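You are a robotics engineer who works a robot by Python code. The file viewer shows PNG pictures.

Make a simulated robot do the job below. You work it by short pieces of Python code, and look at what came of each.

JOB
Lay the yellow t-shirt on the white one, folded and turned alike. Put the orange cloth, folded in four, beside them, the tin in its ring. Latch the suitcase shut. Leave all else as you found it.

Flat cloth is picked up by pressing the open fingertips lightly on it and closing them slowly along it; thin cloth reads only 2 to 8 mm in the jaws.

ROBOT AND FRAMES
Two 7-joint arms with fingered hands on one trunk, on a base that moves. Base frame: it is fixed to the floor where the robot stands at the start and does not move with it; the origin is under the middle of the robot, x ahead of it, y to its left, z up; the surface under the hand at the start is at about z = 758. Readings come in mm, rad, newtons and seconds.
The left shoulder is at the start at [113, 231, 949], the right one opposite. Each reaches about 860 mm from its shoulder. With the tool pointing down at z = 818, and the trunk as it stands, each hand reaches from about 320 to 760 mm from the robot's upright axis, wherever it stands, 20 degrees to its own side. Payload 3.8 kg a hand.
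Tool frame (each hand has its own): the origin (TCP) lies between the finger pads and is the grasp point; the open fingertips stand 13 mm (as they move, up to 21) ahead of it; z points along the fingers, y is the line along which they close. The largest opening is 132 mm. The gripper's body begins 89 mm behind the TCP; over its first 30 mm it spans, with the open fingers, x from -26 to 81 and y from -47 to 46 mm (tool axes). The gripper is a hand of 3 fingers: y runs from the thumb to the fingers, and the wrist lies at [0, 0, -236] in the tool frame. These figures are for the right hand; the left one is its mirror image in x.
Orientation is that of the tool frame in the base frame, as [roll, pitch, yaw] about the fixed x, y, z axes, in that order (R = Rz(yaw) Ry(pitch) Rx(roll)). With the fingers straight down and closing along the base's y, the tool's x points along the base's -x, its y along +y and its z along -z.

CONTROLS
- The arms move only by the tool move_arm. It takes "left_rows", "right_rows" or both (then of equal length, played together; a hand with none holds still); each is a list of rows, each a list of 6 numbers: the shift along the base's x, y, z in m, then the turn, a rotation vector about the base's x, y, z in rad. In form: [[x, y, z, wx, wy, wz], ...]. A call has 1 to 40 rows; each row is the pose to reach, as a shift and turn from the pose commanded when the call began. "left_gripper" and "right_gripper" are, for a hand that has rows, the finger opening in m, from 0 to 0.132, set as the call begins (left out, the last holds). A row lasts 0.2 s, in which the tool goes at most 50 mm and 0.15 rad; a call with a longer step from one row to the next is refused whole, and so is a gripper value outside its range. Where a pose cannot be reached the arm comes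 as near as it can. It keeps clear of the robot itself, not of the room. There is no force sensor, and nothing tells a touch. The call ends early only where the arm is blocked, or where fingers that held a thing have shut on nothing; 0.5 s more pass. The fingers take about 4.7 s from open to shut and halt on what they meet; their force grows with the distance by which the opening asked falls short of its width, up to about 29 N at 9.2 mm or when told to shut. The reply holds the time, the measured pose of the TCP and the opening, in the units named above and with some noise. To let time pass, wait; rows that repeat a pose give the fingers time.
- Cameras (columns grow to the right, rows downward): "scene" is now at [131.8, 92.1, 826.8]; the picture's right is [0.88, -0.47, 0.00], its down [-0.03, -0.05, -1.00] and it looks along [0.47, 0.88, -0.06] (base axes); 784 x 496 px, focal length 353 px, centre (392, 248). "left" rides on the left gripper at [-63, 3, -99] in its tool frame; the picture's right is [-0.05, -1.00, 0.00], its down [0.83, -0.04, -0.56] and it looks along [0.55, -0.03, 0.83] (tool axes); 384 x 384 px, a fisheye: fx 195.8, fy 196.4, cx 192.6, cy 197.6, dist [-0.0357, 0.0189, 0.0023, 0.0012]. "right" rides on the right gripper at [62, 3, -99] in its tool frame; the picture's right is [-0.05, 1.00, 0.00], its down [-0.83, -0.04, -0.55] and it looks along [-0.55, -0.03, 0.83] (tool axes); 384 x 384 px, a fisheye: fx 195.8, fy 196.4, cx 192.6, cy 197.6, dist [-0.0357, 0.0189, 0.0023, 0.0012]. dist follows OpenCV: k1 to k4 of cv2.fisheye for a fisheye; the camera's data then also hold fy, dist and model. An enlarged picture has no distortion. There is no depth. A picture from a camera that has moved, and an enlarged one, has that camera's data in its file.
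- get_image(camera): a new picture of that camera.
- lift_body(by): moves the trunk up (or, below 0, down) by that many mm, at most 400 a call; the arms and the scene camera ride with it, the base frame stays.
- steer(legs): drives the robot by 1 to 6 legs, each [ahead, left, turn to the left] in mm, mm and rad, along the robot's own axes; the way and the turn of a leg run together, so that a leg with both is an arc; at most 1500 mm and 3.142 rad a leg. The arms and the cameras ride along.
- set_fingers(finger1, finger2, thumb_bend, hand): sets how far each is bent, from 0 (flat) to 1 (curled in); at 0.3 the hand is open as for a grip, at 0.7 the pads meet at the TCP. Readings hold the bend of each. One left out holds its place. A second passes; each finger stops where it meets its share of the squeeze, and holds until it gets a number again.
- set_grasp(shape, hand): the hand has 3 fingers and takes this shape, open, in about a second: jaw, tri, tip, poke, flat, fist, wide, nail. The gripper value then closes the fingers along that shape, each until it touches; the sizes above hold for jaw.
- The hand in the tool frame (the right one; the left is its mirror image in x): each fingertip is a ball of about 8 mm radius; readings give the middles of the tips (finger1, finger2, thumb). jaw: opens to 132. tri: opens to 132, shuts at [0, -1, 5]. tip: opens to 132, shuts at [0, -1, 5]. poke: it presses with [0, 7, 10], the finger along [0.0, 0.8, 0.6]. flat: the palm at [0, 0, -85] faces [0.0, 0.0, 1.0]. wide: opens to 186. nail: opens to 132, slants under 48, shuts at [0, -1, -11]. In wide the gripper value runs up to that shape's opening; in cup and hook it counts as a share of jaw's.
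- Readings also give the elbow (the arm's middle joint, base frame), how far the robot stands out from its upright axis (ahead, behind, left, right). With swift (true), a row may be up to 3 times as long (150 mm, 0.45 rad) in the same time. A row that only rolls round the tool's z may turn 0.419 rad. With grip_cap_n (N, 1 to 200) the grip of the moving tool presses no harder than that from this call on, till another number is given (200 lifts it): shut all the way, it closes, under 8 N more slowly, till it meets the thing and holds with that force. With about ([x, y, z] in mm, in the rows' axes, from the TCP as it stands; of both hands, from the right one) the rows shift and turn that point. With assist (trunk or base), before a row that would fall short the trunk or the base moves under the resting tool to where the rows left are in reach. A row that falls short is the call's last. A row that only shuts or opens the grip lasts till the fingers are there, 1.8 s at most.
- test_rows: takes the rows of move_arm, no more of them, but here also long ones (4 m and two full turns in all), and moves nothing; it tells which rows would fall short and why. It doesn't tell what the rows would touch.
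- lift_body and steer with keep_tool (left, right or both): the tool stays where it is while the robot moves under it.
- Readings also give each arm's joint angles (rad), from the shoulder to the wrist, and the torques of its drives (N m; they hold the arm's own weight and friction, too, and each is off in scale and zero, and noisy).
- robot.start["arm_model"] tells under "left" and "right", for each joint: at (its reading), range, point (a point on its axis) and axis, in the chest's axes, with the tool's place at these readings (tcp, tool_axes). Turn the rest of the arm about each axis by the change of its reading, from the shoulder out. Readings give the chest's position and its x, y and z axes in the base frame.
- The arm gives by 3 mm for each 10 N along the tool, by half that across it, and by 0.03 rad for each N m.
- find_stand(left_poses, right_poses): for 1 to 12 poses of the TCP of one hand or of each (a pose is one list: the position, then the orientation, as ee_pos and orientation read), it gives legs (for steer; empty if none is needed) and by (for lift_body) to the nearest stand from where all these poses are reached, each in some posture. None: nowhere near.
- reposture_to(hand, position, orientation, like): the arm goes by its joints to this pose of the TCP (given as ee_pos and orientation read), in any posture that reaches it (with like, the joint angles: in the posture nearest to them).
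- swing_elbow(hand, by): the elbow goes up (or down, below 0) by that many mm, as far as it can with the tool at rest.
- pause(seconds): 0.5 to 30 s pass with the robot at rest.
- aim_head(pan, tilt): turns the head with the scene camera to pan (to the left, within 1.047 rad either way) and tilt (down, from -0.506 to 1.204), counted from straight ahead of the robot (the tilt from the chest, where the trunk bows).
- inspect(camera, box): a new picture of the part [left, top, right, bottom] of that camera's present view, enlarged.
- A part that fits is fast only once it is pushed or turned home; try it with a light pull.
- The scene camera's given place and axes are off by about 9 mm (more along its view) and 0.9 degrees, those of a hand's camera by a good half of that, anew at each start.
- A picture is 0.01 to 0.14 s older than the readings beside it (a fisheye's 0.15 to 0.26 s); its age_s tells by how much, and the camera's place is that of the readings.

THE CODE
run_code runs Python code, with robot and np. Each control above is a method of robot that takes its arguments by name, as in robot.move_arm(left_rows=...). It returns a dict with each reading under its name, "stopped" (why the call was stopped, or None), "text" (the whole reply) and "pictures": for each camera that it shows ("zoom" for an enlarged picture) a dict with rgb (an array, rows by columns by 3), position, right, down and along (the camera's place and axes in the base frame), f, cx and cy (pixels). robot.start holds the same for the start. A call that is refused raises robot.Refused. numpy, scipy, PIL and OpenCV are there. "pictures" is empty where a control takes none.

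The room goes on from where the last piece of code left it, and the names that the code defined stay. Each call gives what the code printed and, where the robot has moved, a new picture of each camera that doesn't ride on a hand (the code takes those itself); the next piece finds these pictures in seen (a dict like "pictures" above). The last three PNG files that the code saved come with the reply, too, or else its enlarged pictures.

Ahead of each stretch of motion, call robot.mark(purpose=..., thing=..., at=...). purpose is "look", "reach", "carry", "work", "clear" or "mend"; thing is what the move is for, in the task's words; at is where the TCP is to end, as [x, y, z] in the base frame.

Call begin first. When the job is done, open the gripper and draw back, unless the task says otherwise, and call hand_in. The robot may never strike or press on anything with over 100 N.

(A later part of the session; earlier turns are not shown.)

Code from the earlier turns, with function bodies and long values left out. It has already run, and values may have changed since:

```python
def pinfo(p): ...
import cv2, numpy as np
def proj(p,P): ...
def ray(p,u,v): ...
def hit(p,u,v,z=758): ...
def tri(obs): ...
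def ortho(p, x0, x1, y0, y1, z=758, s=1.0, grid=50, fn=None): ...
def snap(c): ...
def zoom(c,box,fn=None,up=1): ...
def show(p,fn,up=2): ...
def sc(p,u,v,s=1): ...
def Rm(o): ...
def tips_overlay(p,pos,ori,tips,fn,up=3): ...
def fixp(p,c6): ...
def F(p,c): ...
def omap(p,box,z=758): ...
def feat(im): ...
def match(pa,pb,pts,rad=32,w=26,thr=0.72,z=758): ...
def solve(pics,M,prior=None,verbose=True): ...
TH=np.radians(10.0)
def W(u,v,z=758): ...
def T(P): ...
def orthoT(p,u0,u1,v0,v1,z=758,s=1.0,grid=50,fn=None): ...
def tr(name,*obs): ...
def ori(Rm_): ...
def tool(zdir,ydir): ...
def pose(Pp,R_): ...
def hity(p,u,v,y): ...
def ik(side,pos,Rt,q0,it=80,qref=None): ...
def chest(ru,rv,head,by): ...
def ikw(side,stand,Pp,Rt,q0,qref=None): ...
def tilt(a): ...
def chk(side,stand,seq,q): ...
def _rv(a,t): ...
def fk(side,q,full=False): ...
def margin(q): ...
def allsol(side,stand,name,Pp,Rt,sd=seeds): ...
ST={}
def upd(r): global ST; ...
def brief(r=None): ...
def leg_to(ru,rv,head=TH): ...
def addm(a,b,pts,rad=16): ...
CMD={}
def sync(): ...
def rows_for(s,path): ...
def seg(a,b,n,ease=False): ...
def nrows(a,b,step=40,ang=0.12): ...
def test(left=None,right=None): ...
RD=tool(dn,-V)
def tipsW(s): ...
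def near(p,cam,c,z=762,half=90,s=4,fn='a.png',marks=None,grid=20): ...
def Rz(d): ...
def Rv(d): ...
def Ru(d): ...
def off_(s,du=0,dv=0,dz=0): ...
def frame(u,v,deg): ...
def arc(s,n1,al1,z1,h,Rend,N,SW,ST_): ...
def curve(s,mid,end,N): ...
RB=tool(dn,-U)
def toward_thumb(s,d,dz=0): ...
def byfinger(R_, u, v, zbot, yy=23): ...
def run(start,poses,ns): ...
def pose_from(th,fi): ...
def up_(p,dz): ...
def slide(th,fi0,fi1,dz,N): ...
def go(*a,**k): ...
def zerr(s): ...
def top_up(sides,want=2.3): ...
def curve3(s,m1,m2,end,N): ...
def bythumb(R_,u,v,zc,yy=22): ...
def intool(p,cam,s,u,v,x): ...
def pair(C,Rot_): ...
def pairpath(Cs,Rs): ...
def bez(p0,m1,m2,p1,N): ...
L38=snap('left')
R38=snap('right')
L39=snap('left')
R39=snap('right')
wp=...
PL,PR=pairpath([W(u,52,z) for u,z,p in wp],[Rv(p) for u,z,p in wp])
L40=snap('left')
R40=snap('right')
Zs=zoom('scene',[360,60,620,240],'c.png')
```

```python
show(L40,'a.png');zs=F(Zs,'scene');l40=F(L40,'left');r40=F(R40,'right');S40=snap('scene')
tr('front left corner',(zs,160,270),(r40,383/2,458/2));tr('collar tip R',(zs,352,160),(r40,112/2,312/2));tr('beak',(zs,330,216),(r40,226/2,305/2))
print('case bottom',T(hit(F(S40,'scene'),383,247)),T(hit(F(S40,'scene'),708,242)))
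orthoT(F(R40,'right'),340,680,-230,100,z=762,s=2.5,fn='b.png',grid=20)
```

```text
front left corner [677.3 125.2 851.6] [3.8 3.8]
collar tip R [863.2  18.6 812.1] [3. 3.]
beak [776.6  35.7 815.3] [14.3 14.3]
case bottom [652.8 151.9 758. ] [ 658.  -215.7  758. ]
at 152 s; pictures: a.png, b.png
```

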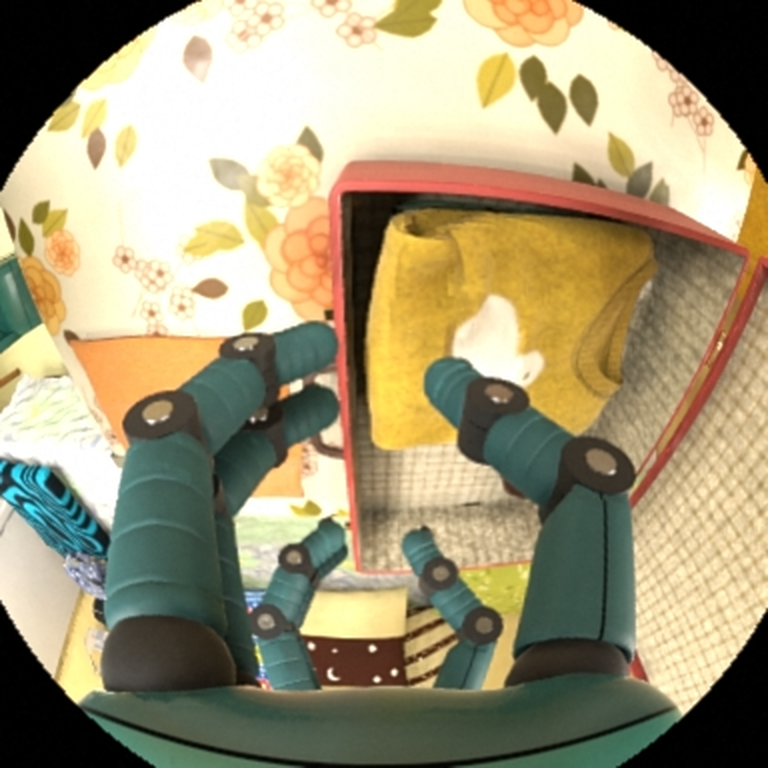

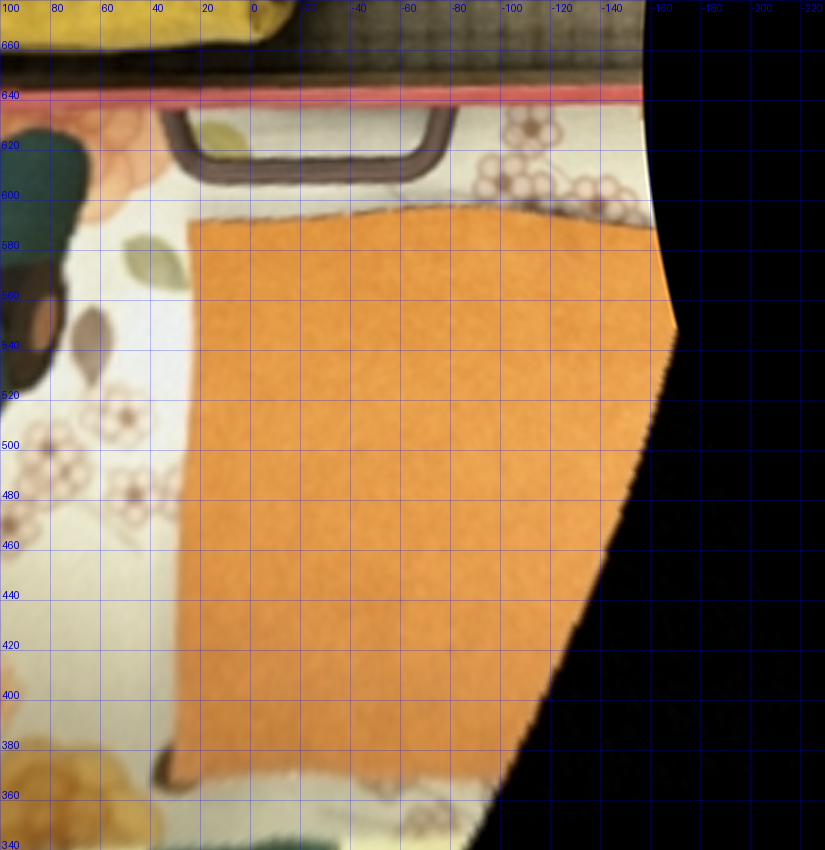

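```python
robot.mark(purpose="reach",thing="orange cloth",at=W(400,-170,775).tolist())
x,y,h=ST['robot x, y, heading']; ru,rv,_=T([x,y,0]); print(ru,rv,h)
dh=TH-h
def inrobot(du,dv,hh): d=W(du,dv,0); return [float(d[0]*np.cos(hh)+d[1]*np.sin(hh)),float(-d[0]*np.sin(hh)+d[1]*np.cos(hh))]
legs=[inrobot(95-ru,80-rv,h)+[float(dh)],inrobot(0,-84-80,TH)+[0.0]];print(legs)
r=upd(robot.steer(legs=legs));brief();print(T([*ST['robot x, y, heading'][:2],0]));sync()
r=upd(robot.aim_head(pan=0,tilt=0.88));sync()
S41=snap('scene');orthoT(F(S41,'scene'),330,700,-280,120,z=762,s=2.3,fn='a.png',grid=20)
```

```text
168.2 132.6 0.179
[[-73.43423701015351, -52.2724864028544, -0.004467074800567045], [0.0, -164.0, 0.0]]
t 155.4 stopped None base [105.5, -64.8, 0.165] chest [91.7, -68.6, 1182.8]
  left [ 596.  -117.3  923.9] z [-0.   -0.12 -0.99] y [-1.    0.02  0.  ] w 26.0 q [ 1.52  0.43 -1.18  1.27  1.48 -1.49 -2.03]
  right [ 594.4 -223.9  926.6] z [-0.01  0.12 -0.99] y [-1.   -0.01  0.01] w 28.3 q [ 1.69  0.92 -1.61  1.56 -1.32  1.19  0.92]
[ 92.6 -82.1   0. ]
at 156 s; pictures: scene, a.png
```

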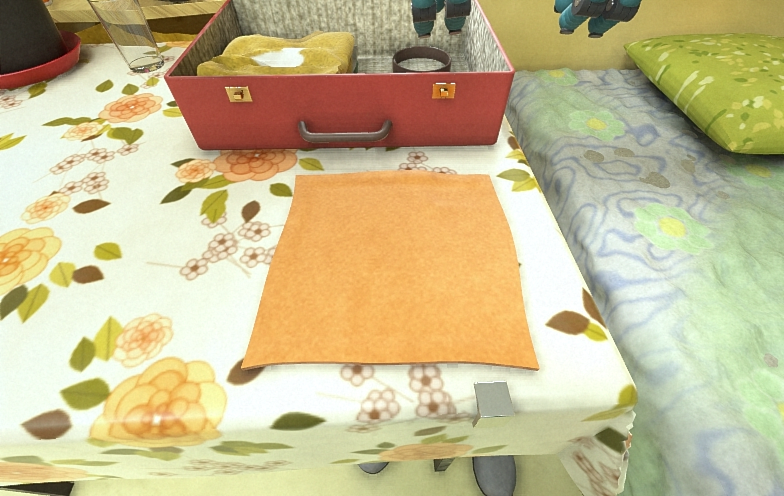

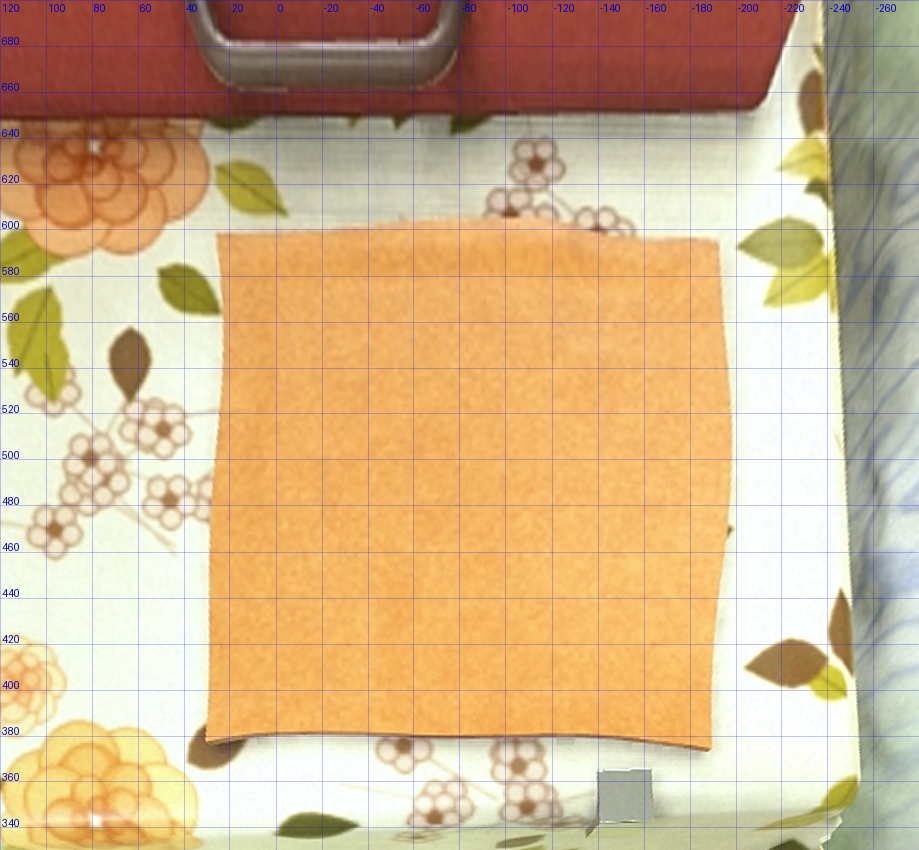

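```python
tl=(W(400,11,798),RB); trr=(W(397,-171,801),RB)
PL=curve3('left',W(520,-40,915),W(402,11,880),tl,12);PR=curve3('right',W(520,-200,915),W(400,-172,880),trr,12)
test(PL+[up_(tl,-27),(W(412,11,865),Rv(-8)@RB),(W(500,11,790),Rv(-35)@RB)],PR+[up_(trr,-27),(W(412,-171,865),Rv(-8)@RB),(W(500,-171,790),Rv(-35)@RB)])
```

```text
every row is in reach
left fingertips at the last pose, as now bent (base frame): [[469.0, 107.0, 798.0], [473.0, 83.0, 798.0], [506.0, 101.0, 774.0]]
right fingertips at the last pose, as now bent (base frame): [[503.0, -96.0, 799.0], [499.0, -73.0, 799.0], [538.0, -78.0, 774.0]]
at 156 s; pictures: scene
```

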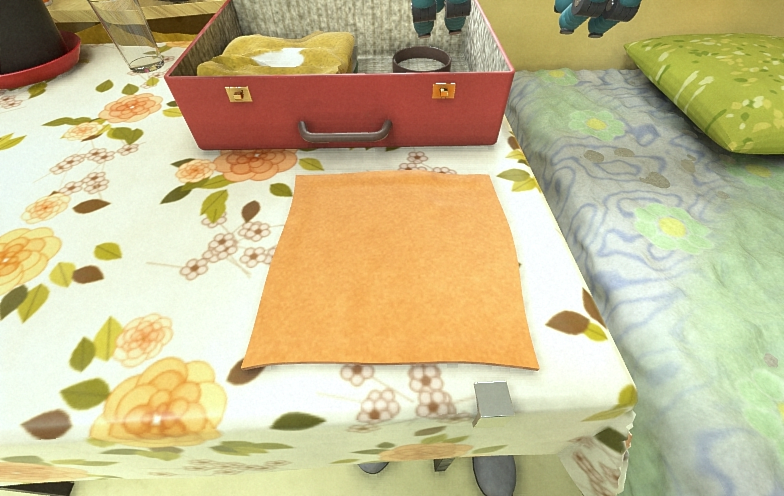

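```python
go(PL,PR)
L42=snap('left');R42=snap('right')
near(L42,'left',(400,11),fn='a.png',marks=tipsW('left'));near(R42,'right',(397,-171),fn='b.png',marks=tipsW('right'))
```

```text
left err [0.3 0.1 0.6] ang 0.006 tips [[-11.6, 20.5, 4.8], [12.0, 20.7, 4.9], [0.3, -22.3, 3.6]] tq [16.4, 7.08, 5.02, 2.53, 0.0, 0.18, 0.15]
right err [0.  0.1 0.6] ang 0.0 tips [[12.6, 21.4, 4.3], [-12.3, 21.6, 5.0], [0.4, -23.3, 4.3]] tq [12.19, 3.56, 4.09, 1.26, -0.09, -0.08, -0.07]
EXTRA ["left joints allow a turn about the tool's z of: [1.571, -4.887]", "right joints allow a turn about the tool's z of: [1.745, -5.236]"]
t 159.3 stopped None base [105.6, -65.2, 0.165] chest [91.9, -70.2, 1182.9]
  left [400.3  11.1 798.6] z [ 0. -0. -1.] y [-1.  0. -0.] w 26.0 q [ 1.15  0.79 -1.38  2.14  1.12 -1.45 -1.54]
  right [ 397.  -170.9  801.6] z [-0. -0. -1.] y [-1. -0.  0.] w 28.3 q [ 1.58  0.73 -1.83  2.13 -1.88  1.08  1.79]
at 159 s; pictures: scene, a.png, b.png
```

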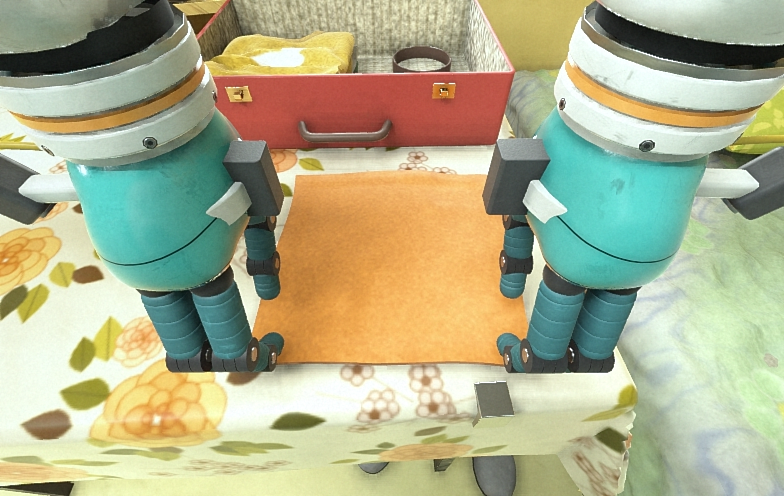

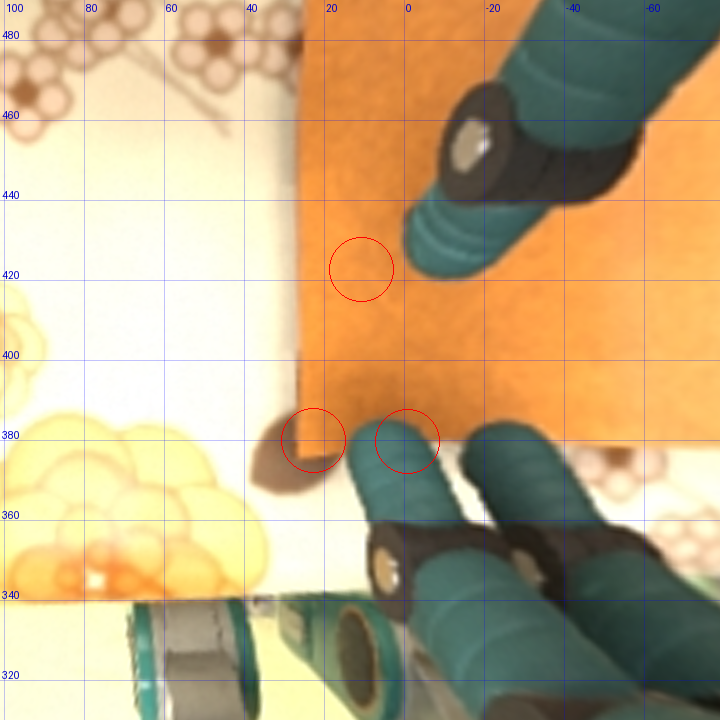

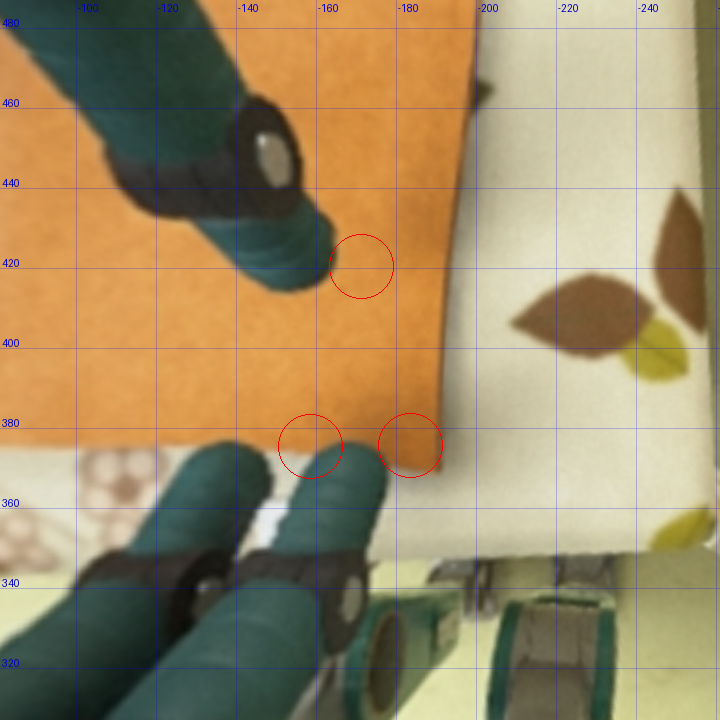

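```python
tl=(W(400,9,771.5),RB); trr=(W(397,-171,775),RB)
go(run(CMD['left'],[up_(tl,8),tl],[2,3]),run(CMD['right'],[up_(trr,8),trr],[2,3]))
top_up(['left','right'])
pl=seg(CMD['left'],toward_thumb('left',11,0),5); pr=seg(CMD['right'],toward_thumb('right',11,0),5)
go(pl+pl[-1:],pr+pr[-1:],0,0)
L43=snap('left');R43=snap('right');show(L43,'a.png');show(R43,'b.png')
```

```text
left err [-0.5 -0.6  2.7] ang 0.005 tips [[-11.6, 20.5, 4.8], [12.0, 20.7, 4.9], [0.3, -22.3, 3.6]] tq [14.89, 5.52, 4.4, 2.0, 0.0, 0.35, 0.07]
right err [-0.6 -0.1  1.4] ang 0.003 tips [[12.2, 21.4, 4.6], [-12.3, 21.6, 5.0], [0.4, -23.3, 4.3]] tq [11.48, 2.84, 3.59, 1.09, 0.08, -0.17, -0.08]
EXTRA ["left joints allow a turn about the tool's z of: [1.571, -5.061]", "right joints allow a turn about the tool's z of: [1.92, -5.411]"]
t 160.6 stopped None base [105.6, -65.2, 0.165] chest [91.1, -70.4, 1183.0]
  left [399.5   8.4 774.2] z [-0. -0. -1.] y [-1.  0.  0.] w 26.9 q [ 1.12  0.76 -1.41  2.09  1.07 -1.42 -1.55]
  right [ 396.4 -171.1  776.4] z [-0.  0. -1.] y [-1. -0.  0.] w 28.6 q [ 1.53  0.7  -1.85  2.08 -1.94  1.06  1.78]
EXTRA ["right joints allow a turn about the tool's z of: [1.92, -5.411]"]
{'left': (np.float64(771.5), np.float64(2.4)), 'right': (np.float64(773.6), np.float64(2.7))}
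left err [-1.1 -0.9  3. ] ang 0.007 tips [[-12.3, 9.1, 5.6], [11.7, 8.5, 6.3], [0.8, -8.4, 5.0]] tq [15.01, 7.37, 4.08, 1.61, -0.42, 0.11, 0.08]
right err [-1.3  1.   2.8] ang 0.005 tips [[11.7, 13.2, 5.2], [-11.9, 6.4, 5.6], [0.1, -12.1, 5.3]] tq [11.11, 4.04, 2.51, 0.09, -0.51, 0.19, -0.01]
EXTRA ["left joints allow a turn about the tool's z of: [1.571, -5.061]", "right joints allow a turn about the tool's z of: [1.92, -5.236]"]
t 163.0 stopped None base [105.6, -65.3, 0.165] chest [90.9, -70.5, 1182.8]
  left [409.9   8.1 774.5] z [ 0.   -0.01 -1.  ] y [-1.  0. -0.] w 0.0 q [ 1.13  0.76 -1.4   2.06  1.08 -1.41 -1.58]
  right [ 406.7 -170.   776.4] z [-0.  0. -1.] y [-1. -0.  0.] w 2.5 q [ 1.53  0.7  -1.84  2.05 -1.91  1.05  1.74]
at 163 s; pictures: scene, a.png, b.png
```

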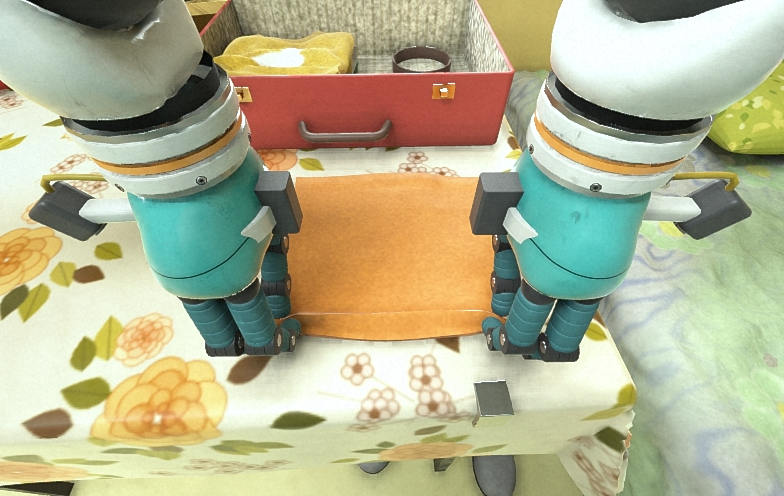

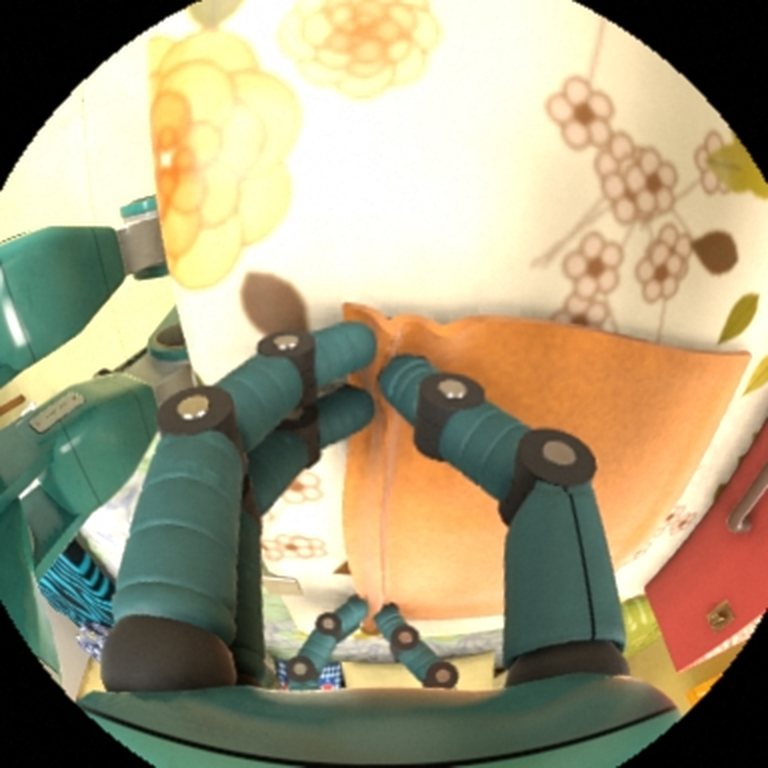

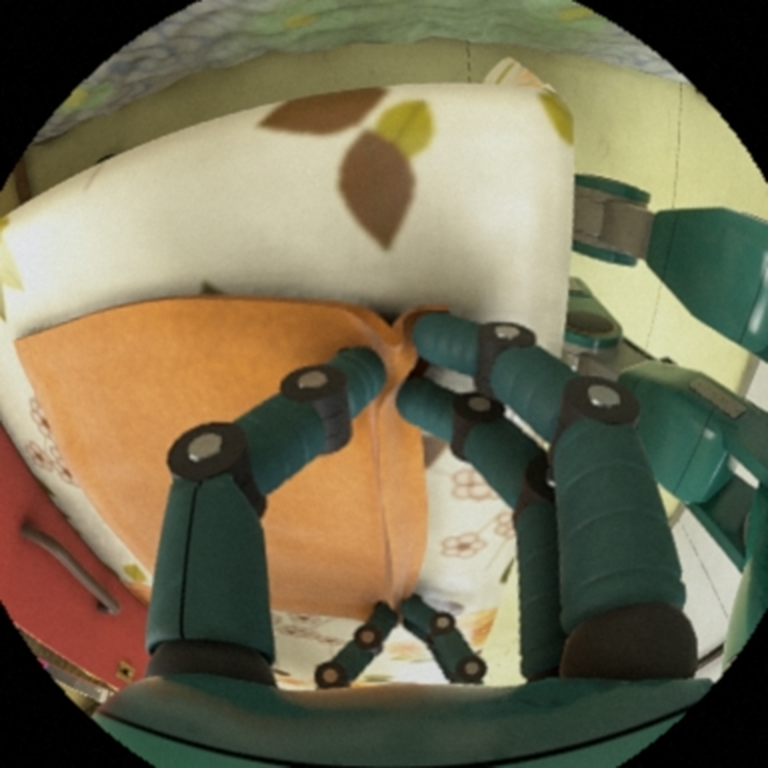

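```python
robot.mark(purpose="work",thing="orange cloth",at=W(505,-170,790).tolist())
G0={s:CMD[s] for s in CMD}; C0=(G0['left'][0]+G0['right'][0])/2; print(T(C0))
wp=[(409,778,0),(409,787,-1),(409,799,-2),(409,812,-4),(410,825,-6),(412,837,-9),(416,846,-12),(424,851,-16)]
PL,PR=pairpath([W(u,-81,z) for u,z,p in wp],[Rv(p) for u,z,p in wp])
go(PL,PR)
L44=snap('left');R44=snap('right');show(L44,'a.png');show(R44,'b.png');S44=snap('scene')
orthoT(F(S44,'scene'),330,700,-280,120,z=762,s=2.3,fn='c.png',grid=20)
```

```text
[409.5 -81.  772.6]
left err [ 0.3 -0.6 -0.1] ang 0.003 tips [[-11.9, 6.8, 5.5], [11.4, 5.2, 5.2], [0.2, -7.9, 4.0]] tq [19.0, 7.73, 5.81, 1.97, 0.12, -0.17, 0.14]
right err [0.3 0.2 0.5] ang 0.005 tips [[11.9, 7.4, 2.8], [-12.6, 5.1, 4.6], [0.4, -8.9, 3.2]] tq [13.48, 3.9, 4.77, 0.48, 0.11, 0.56, -0.02]
EXTRA ["left joints allow a turn about the tool's z of: [1.222, -4.712]", "right joints allow a turn about the tool's z of: [2.443, -4.363]"]
t 165.1 stopped None base [105.6, -65.2, 0.165] chest [91.9, -70.4, 1183.0]
  left [425.4   8.4 849.5] z [-0.27  0.   -0.96] y [-0.96 -0.    0.27] w 0.0 q [ 1.26  0.77 -1.28  1.88  1.57 -1.53 -1.79]
  right [ 423.2 -170.8  852.9] z [-0.27  0.   -0.96] y [-0.96 -0.    0.27] w 2.2 q [ 1.62  0.77 -1.7   1.87 -1.34  1.19  1.32]
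at 165 s; pictures: scene, a.png, b.png, c.png
```

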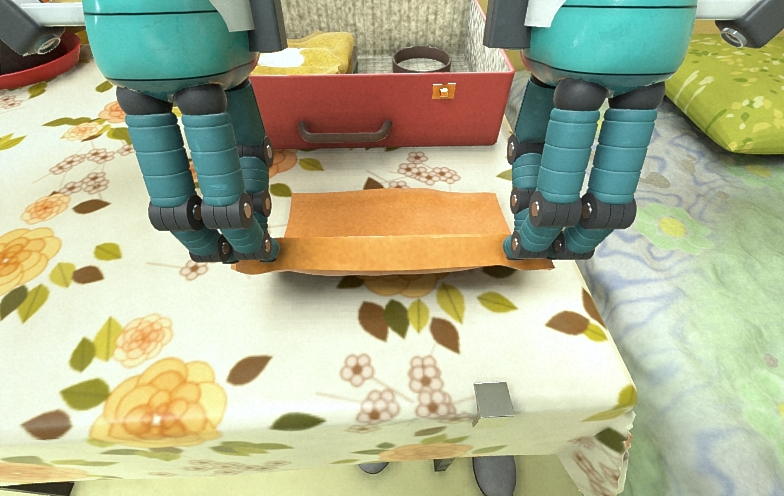

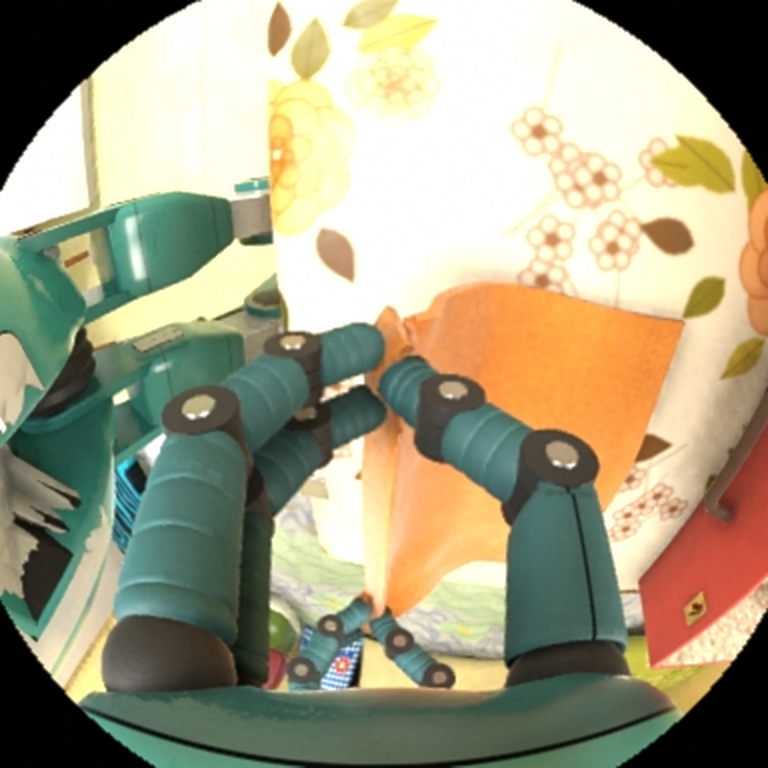

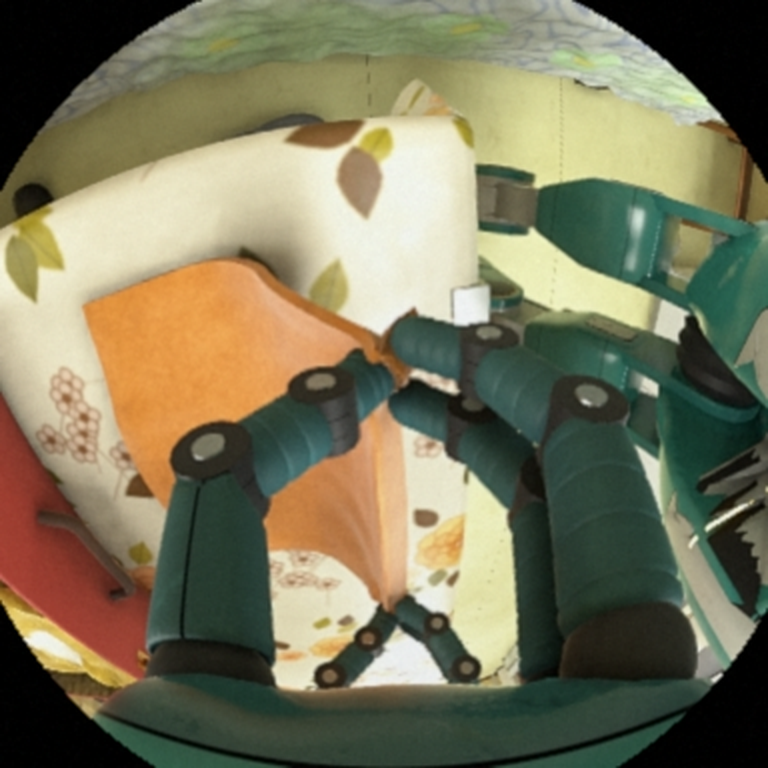

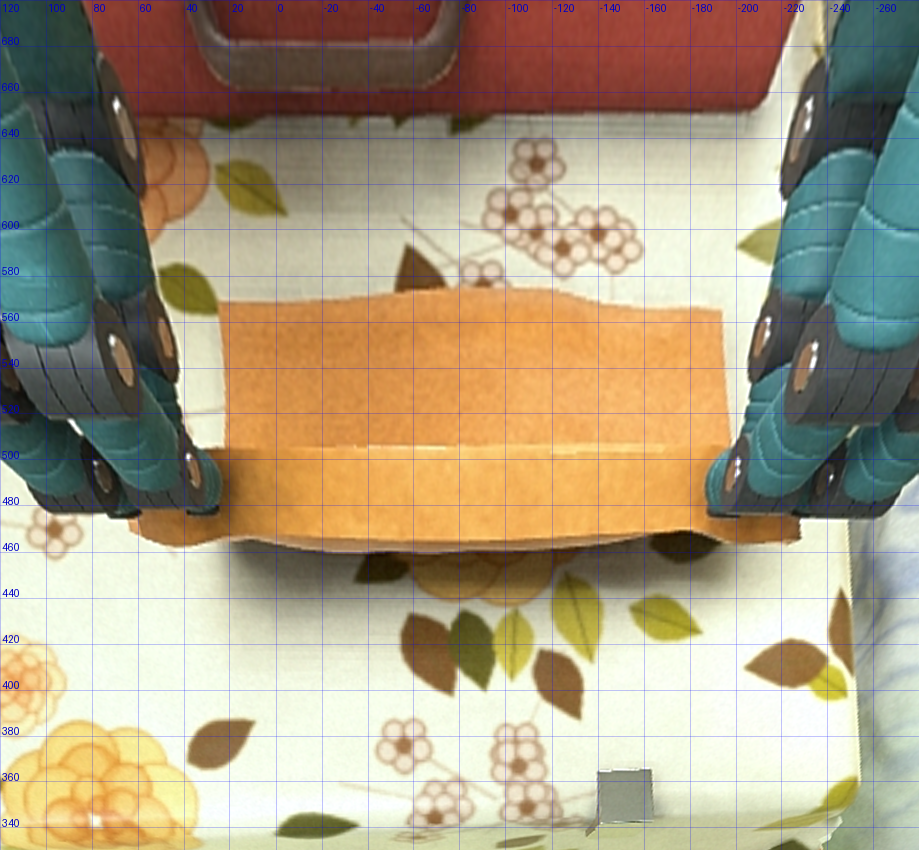

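```python
wp=[(418,860,-17),(412,868,-18),(414,870,-19),(424,864,-21),(438,855,-23),(454,845,-25),(469,834,-27),(482,822,-29),(492,810,-31),(499,799,-32),(502,792,-32)]
PL,PR=pairpath([W(u,-81,z) for u,z,p in wp],[Rv(p) for u,z,p in wp])
go(PL,PR)
L45=snap('left');R45=snap('right');show(L45,'a.png');show(R45,'b.png');S45=snap('scene')
orthoT(F(S45,'scene'),330,700,-280,120,z=762,s=2.3,fn='c.png',grid=20)
```

```text
left err [-0.1 -0.4  0.2] ang 0.003 tips [[-11.9, 6.8, 5.5], [11.4, 5.2, 5.2], [0.2, -7.9, 4.0]] tq [22.99, 9.54, 4.33, 1.58, -0.27, -0.39, 0.18]
right err [-0.4  1.4  0.1] ang 0.004 tips [[11.9, 7.4, 2.8], [-12.6, 5.1, 4.6], [0.6, -7.6, 3.0]] tq [15.7, 5.53, 2.9, -0.29, -0.3, 0.79, 0.0]
EXTRA ["left joints allow a turn about the tool's z of: [0.698, -5.411]", "right joints allow a turn about the tool's z of: [2.618, -3.84]"]
t 167.7 stopped None base [105.6, -65.2, 0.165] chest [91.9, -70.2, 1183.0]
  left [502.6   8.6 790.5] z [-0.53  0.   -0.85] y [-0.85  0.    0.53] w 0.0 q [ 1.26  0.47 -1.29  1.06  1.72 -1.69 -2.32]
  right [ 500.9 -169.6  793.8] z [-0.53  0.   -0.85] y [-0.85 -0.    0.53] w 2.2 q [ 1.46  0.46 -1.66  1.04 -1.1   1.5   0.76]
at 168 s; pictures: scene, a.png, b.png, c.png
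```

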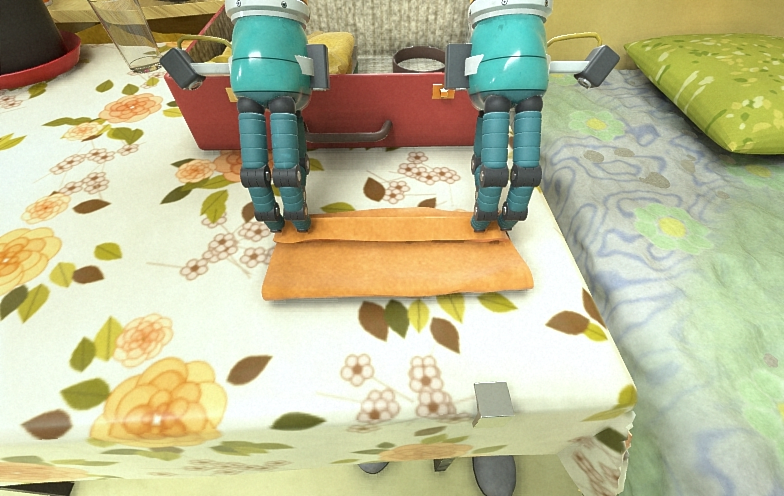

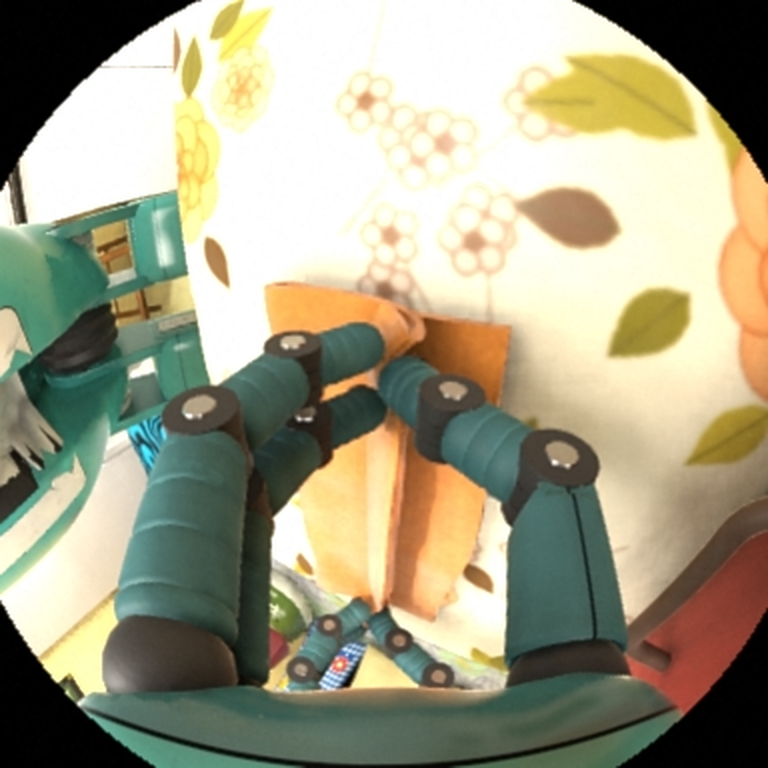

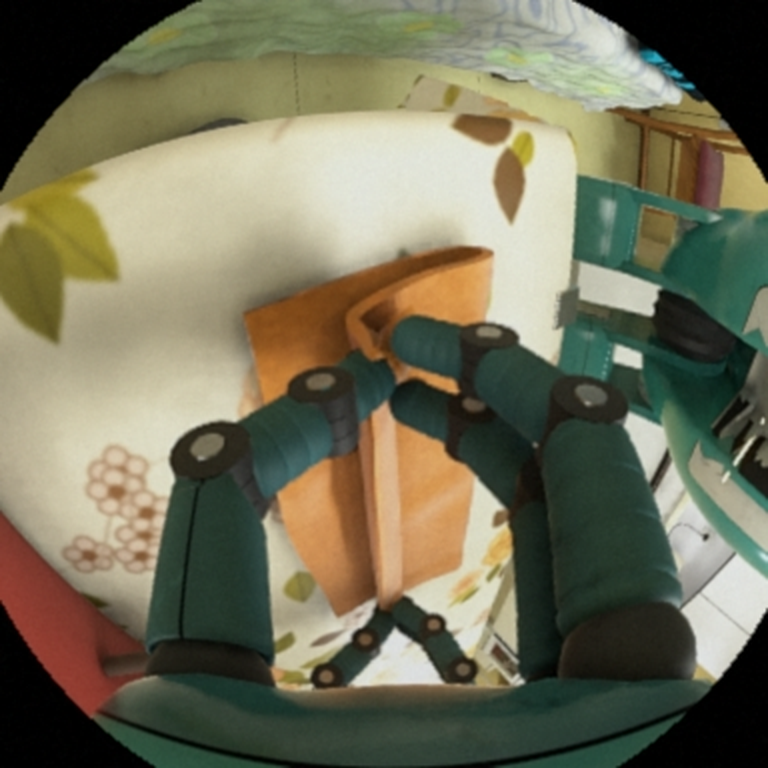

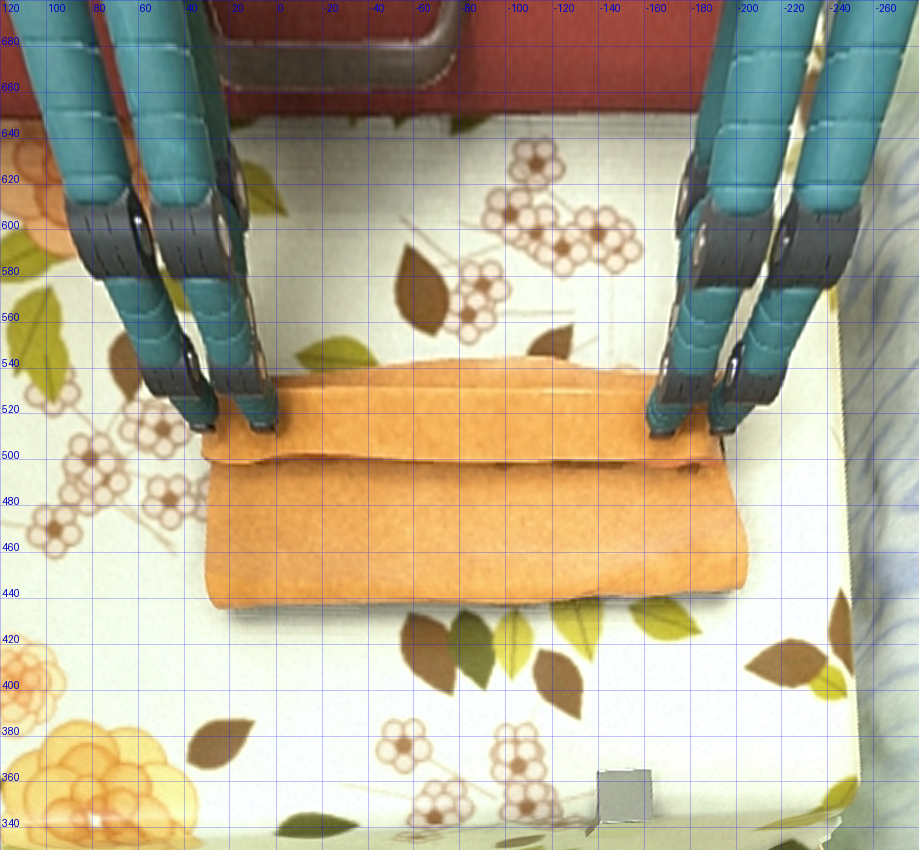

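```python
robot.mark(purpose="clear",thing="orange cloth",at=W(555,-170,800).tolist())
fl=T(tipsW('left')[:2].mean(0)); fr=T(tipsW('right')[:2].mean(0)); print(fl,fr)
def sweep(f,zb):
    return [byfinger(Rv(-24)@RB,f[0]-3,f[1],zb+6,20),byfinger(Rv(-4)@RB,f[0]+6,f[1],zb+1,20),byfinger(Rv(4)@RB,530,f[1],zb,20),byfinger(Rv(0)@RB,535,f[1],zb+35,20)]
PL=run(CMD['left'],sweep(fl,773),[4,3,4,2]);PR=run(CMD['right'],sweep(fr,776),[4,3,4,2])
go(PL,PR,24,24)
L46=snap('left');R46=snap('right');show(L46,'a.png');show(R46,'b.png');S46=snap('scene')
orthoT(F(S46,'scene'),380,640,-260,100,z=767,s=2.6,fn='c.png',grid=20)
```

```text
[494.7   8.8 789.2] [ 493.6 -169.2  794. ]
left err [-0.1 -0.  -0.2] ang 0.005 tips [[-11.8, 19.8, 4.6], [11.6, 20.2, 5.3], [-0.2, -20.5, 4.2]] tq [23.15, 7.72, 6.27, 1.58, 0.01, 0.09, 0.14]
right err [-0.5  0.2  0. ] ang 0.005 tips [[12.6, 20.4, 6.0], [-12.3, 20.5, 5.3], [0.1, -21.0, 4.7]] tq [15.1, 3.81, 5.52, -0.59, 0.04, 0.1, -0.11]
EXTRA ["left joints allow a turn about the tool's z of: [1.047, -5.411]", "right joints allow a turn about the tool's z of: [1.745, -4.189]"]
t 170.8 stopped None base [105.6, -65.2, 0.165] chest [92.0, -70.2, 1182.9]
  left [554.9   8.8 820.8] z [-0.  0. -1.] y [-1.  0.  0.] w 23.0 q [ 1.32  0.7  -1.32  1.59  1.34 -1.4  -1.97]
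  right [ 554.5 -169.   824. ] z [ 0. -0. -1.] y [-1. -0. -0.] w 23.0 q [ 1.64  0.66 -1.77  1.57 -1.52  1.07  1.21]
at 171 s; pictures: scene, a.png, b.png, c.png
```

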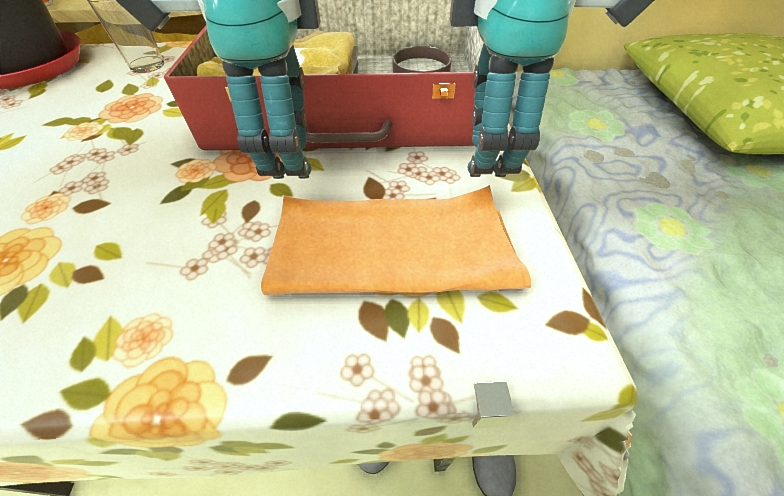

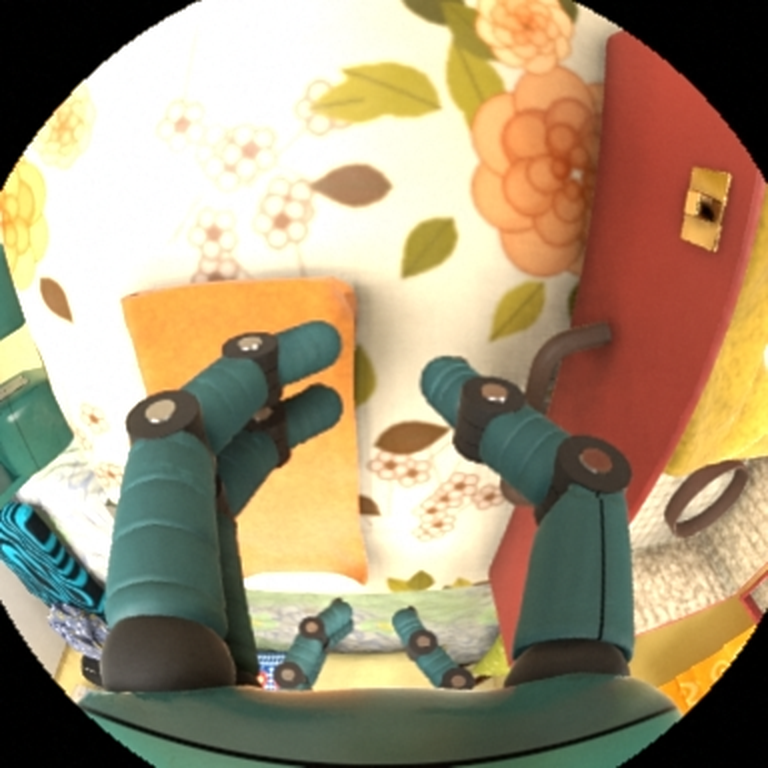

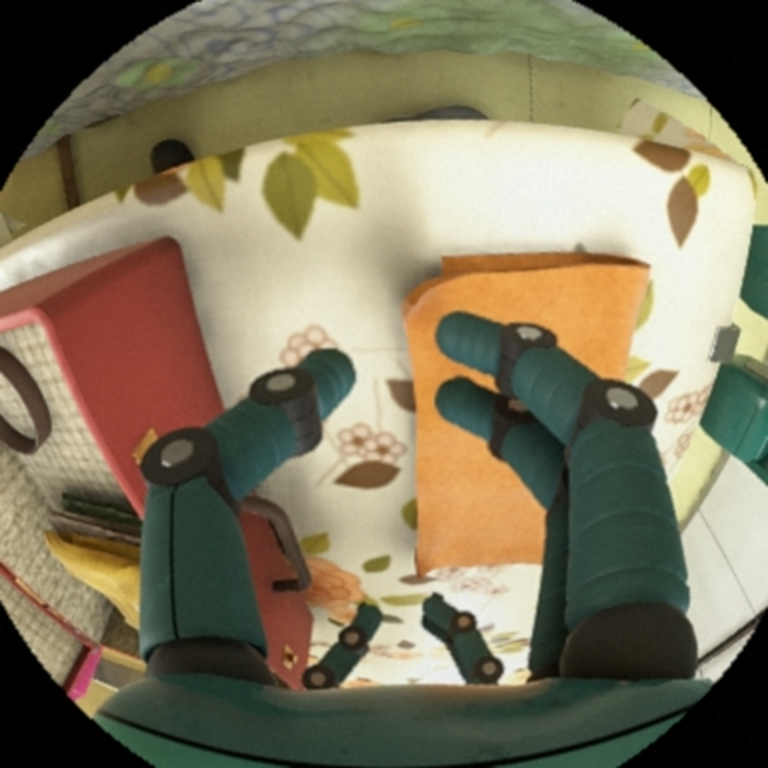

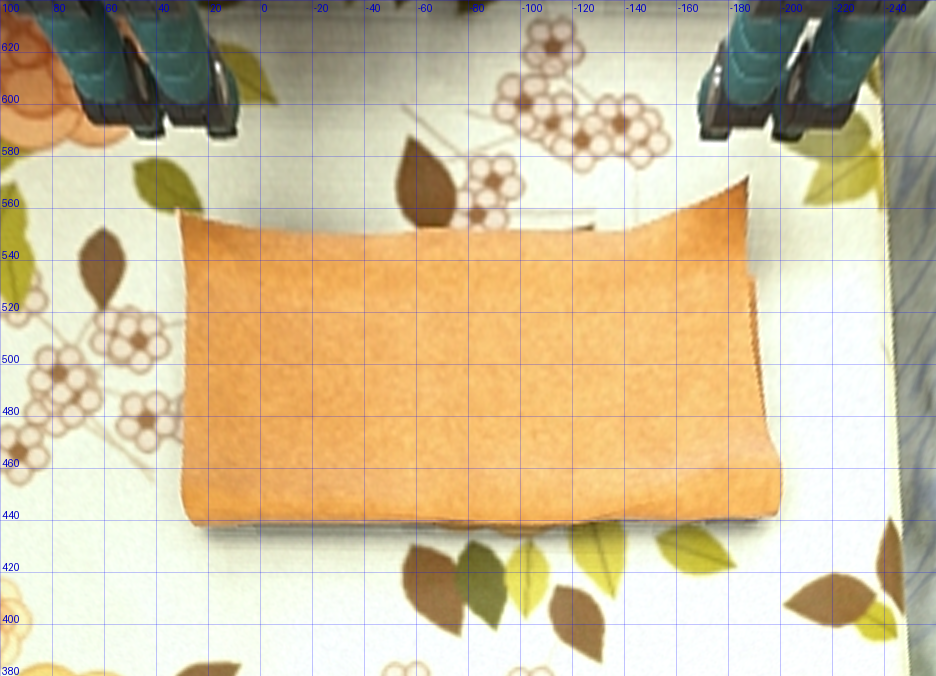

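```python
robot.mark(purpose="reach",thing="orange cloth",at=W(490,7,777).tolist())
RH=Ru(-2)@RD
park=(W(480,235,900),RB)
PL=curve3('left',W(540,70,870),W(500,200,900),park,14)
PR=curve3('right',W(530,-130,850),W(490,5,850),(W(488,7,803),RH),14)
test(PL,PR);go(PL,PR,None,29)
R47=snap('right');near(R47,'right',(488,7),z=765,fn='a.png',marks=tipsW('right'));show(R47,'b.png')
```

```text
every row is in reach
left fingertips at the last pose, as now bent (base frame): [[410.0, 324.0, 895.0], [414.0, 300.0, 895.0], [453.0, 319.0, 896.0]]
right fingertips at the last pose, as now bent (base frame): [[494.0, 74.0, 798.0], [471.0, 70.0, 799.0], [475.0, 113.0, 798.0]]
left err [-0.6  0.1 -0.5] ang 0.003 tips [[-11.8, 19.8, 4.6], [11.6, 20.2, 5.3], [-0.2, -20.5, 4.2]] tq [15.1, 11.46, 6.38, 1.17, 0.04, 0.12, 0.09]
right err [-0.2  0.8 -0.5] ang 0.004 tips [[12.2, 23.2, 5.8], [-12.5, 21.9, 4.8], [-0.3, -22.3, 4.1]] tq [14.58, 4.17, 5.16, 0.1, -0.13, -0.04, -0.02]
EXTRA ["left joints allow a turn about the tool's z of: [0.698, -5.236]", "right joints allow a turn about the tool's z of: [3.142, -2.793]"]
t 174.0 stopped None base [105.6, -65.2, 0.165] chest [91.8, -70.0, 1183.0]
  left [479.4 235.1 899.5] z [ 0. -0. -1.] y [-1.  0. -0.] w 23.0 q [ 1.17  1.46 -1.2   2.05  1.53 -1.34 -2.26]
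  right [487.8   7.8 802.5] z [-0.   -0.03 -1.  ] y [-0.   -1.    0.03] w 26.9 q [ 1.66  0.18 -1.71  1.33 -1.54  1.17 -0.09]
at 174 s; pictures: scene, a.png, b.png
```

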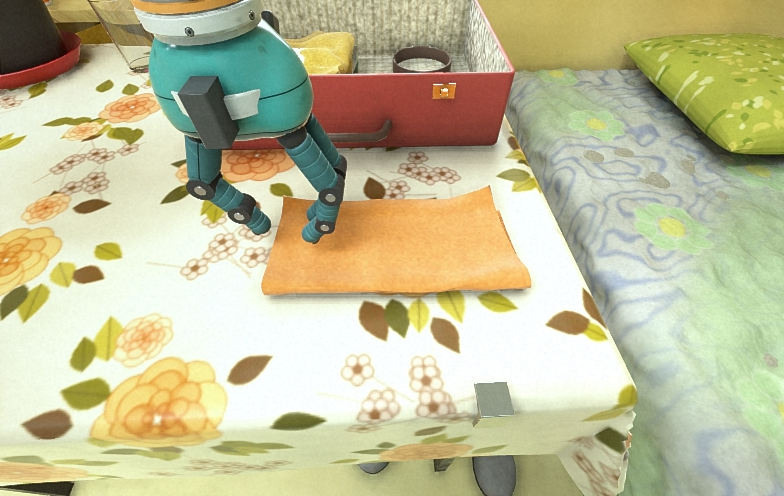

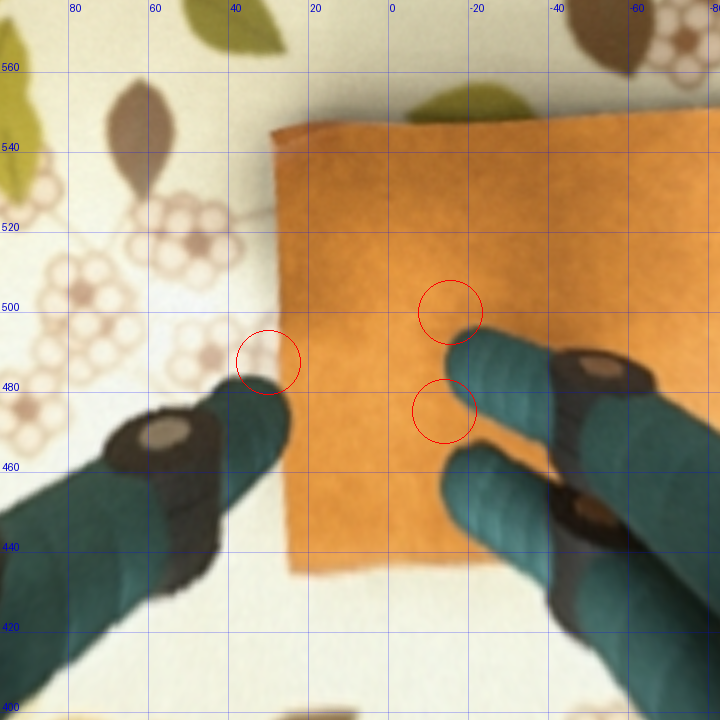

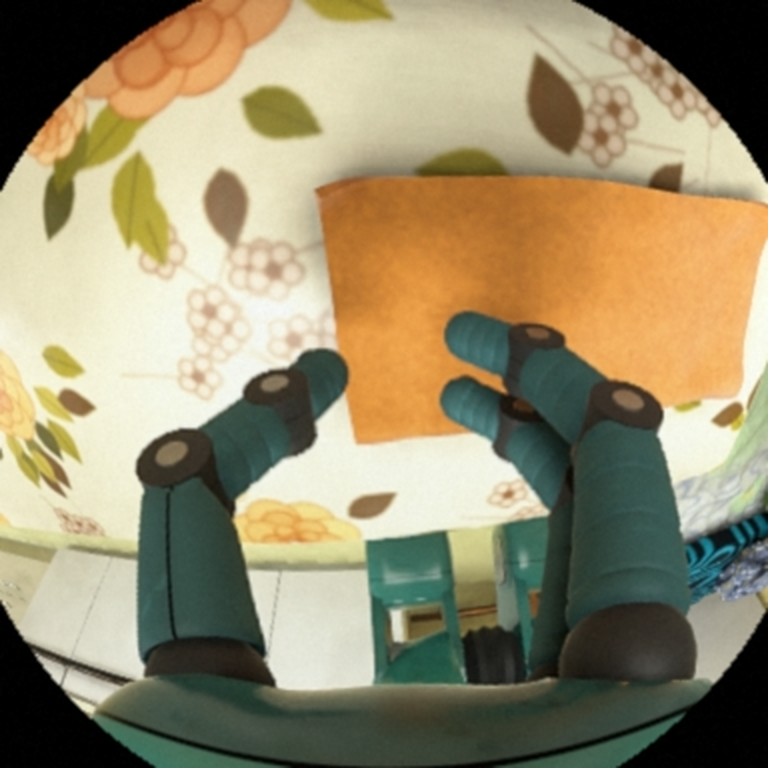

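```python
trr=(W(490,0.5,777.5),RH)
go(None,run(CMD['right'],[up_(trr,9),trr],[2,3]))
top_up(['right'],2.8)
c=CMD['right'];pr=seg(c,(c[0]+W(0,-12,-0.3),c[1]),5)
go(None,pr+pr[-1:],None,0)
R48=snap('right');show(R48,'b.png');Zs=zoom('scene',[230,170,430,310],'a.png')
```

```text
right err [-0.5  0.1  1. ] ang 0.007 tips [[11.7, 22.8, 4.9], [-12.5, 21.9, 4.8], [-0.3, -22.3, 4.1]] tq [13.41, 2.89, 4.3, -0.23, 0.05, -0.09, -0.1]
EXTRA ["right joints allow a turn about the tool's z of: [3.142, -2.793]"]
t 175.5 stopped None base [105.6, -65.2, 0.165] chest [91.7, -70.3, 1183.1]
  left [479.5 234.9 899.4] z [ 0. -0. -1.] y [-1.  0. -0.] w 23.0 q [ 1.17  1.45 -1.2   2.05  1.53 -1.34 -2.26]
  right [4.895e+02 6.000e-01 7.785e+02] z [-0.   -0.03 -1.  ] y [-0.   -1.    0.03] w 28.6 q [ 1.62  0.17 -1.74  1.3  -1.57  1.14 -0.1 ]
EXTRA ["right joints allow a turn about the tool's z of: [3.142, -2.793]"]
{'right': (np.float64(775.2), np.float64(2.0))}
right err [-0.4  0.1  3.5] ang 0.008 tips [[12.0, 7.9, 6.7], [-11.6, 10.0, 5.5], [0.0, -15.7, 5.2]] tq [12.23, 2.41, 3.4, 0.49, 0.04, -0.55, -0.02]
EXTRA ["right joints allow a turn about the tool's z of: [2.967, -2.793]"]
t 177.8 stopped None base [105.6, -65.3, 0.165] chest [91.3, -70.7, 1183.0]
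  left [479.1 234.8 899.5] z [ 0. -0. -1.] y [-1.  0. -0.] w 23.0 q [ 1.17  1.45 -1.2   2.05  1.53 -1.34 -2.26]
  right [489.6 -11.4 778.4] z [-0.   -0.03 -1.  ] y [-0.01 -1.    0.03] w 0.8 q [ 1.62  0.21 -1.74  1.35 -1.58  1.13 -0.09]
at 178 s; pictures: scene, b.png, a.png
```

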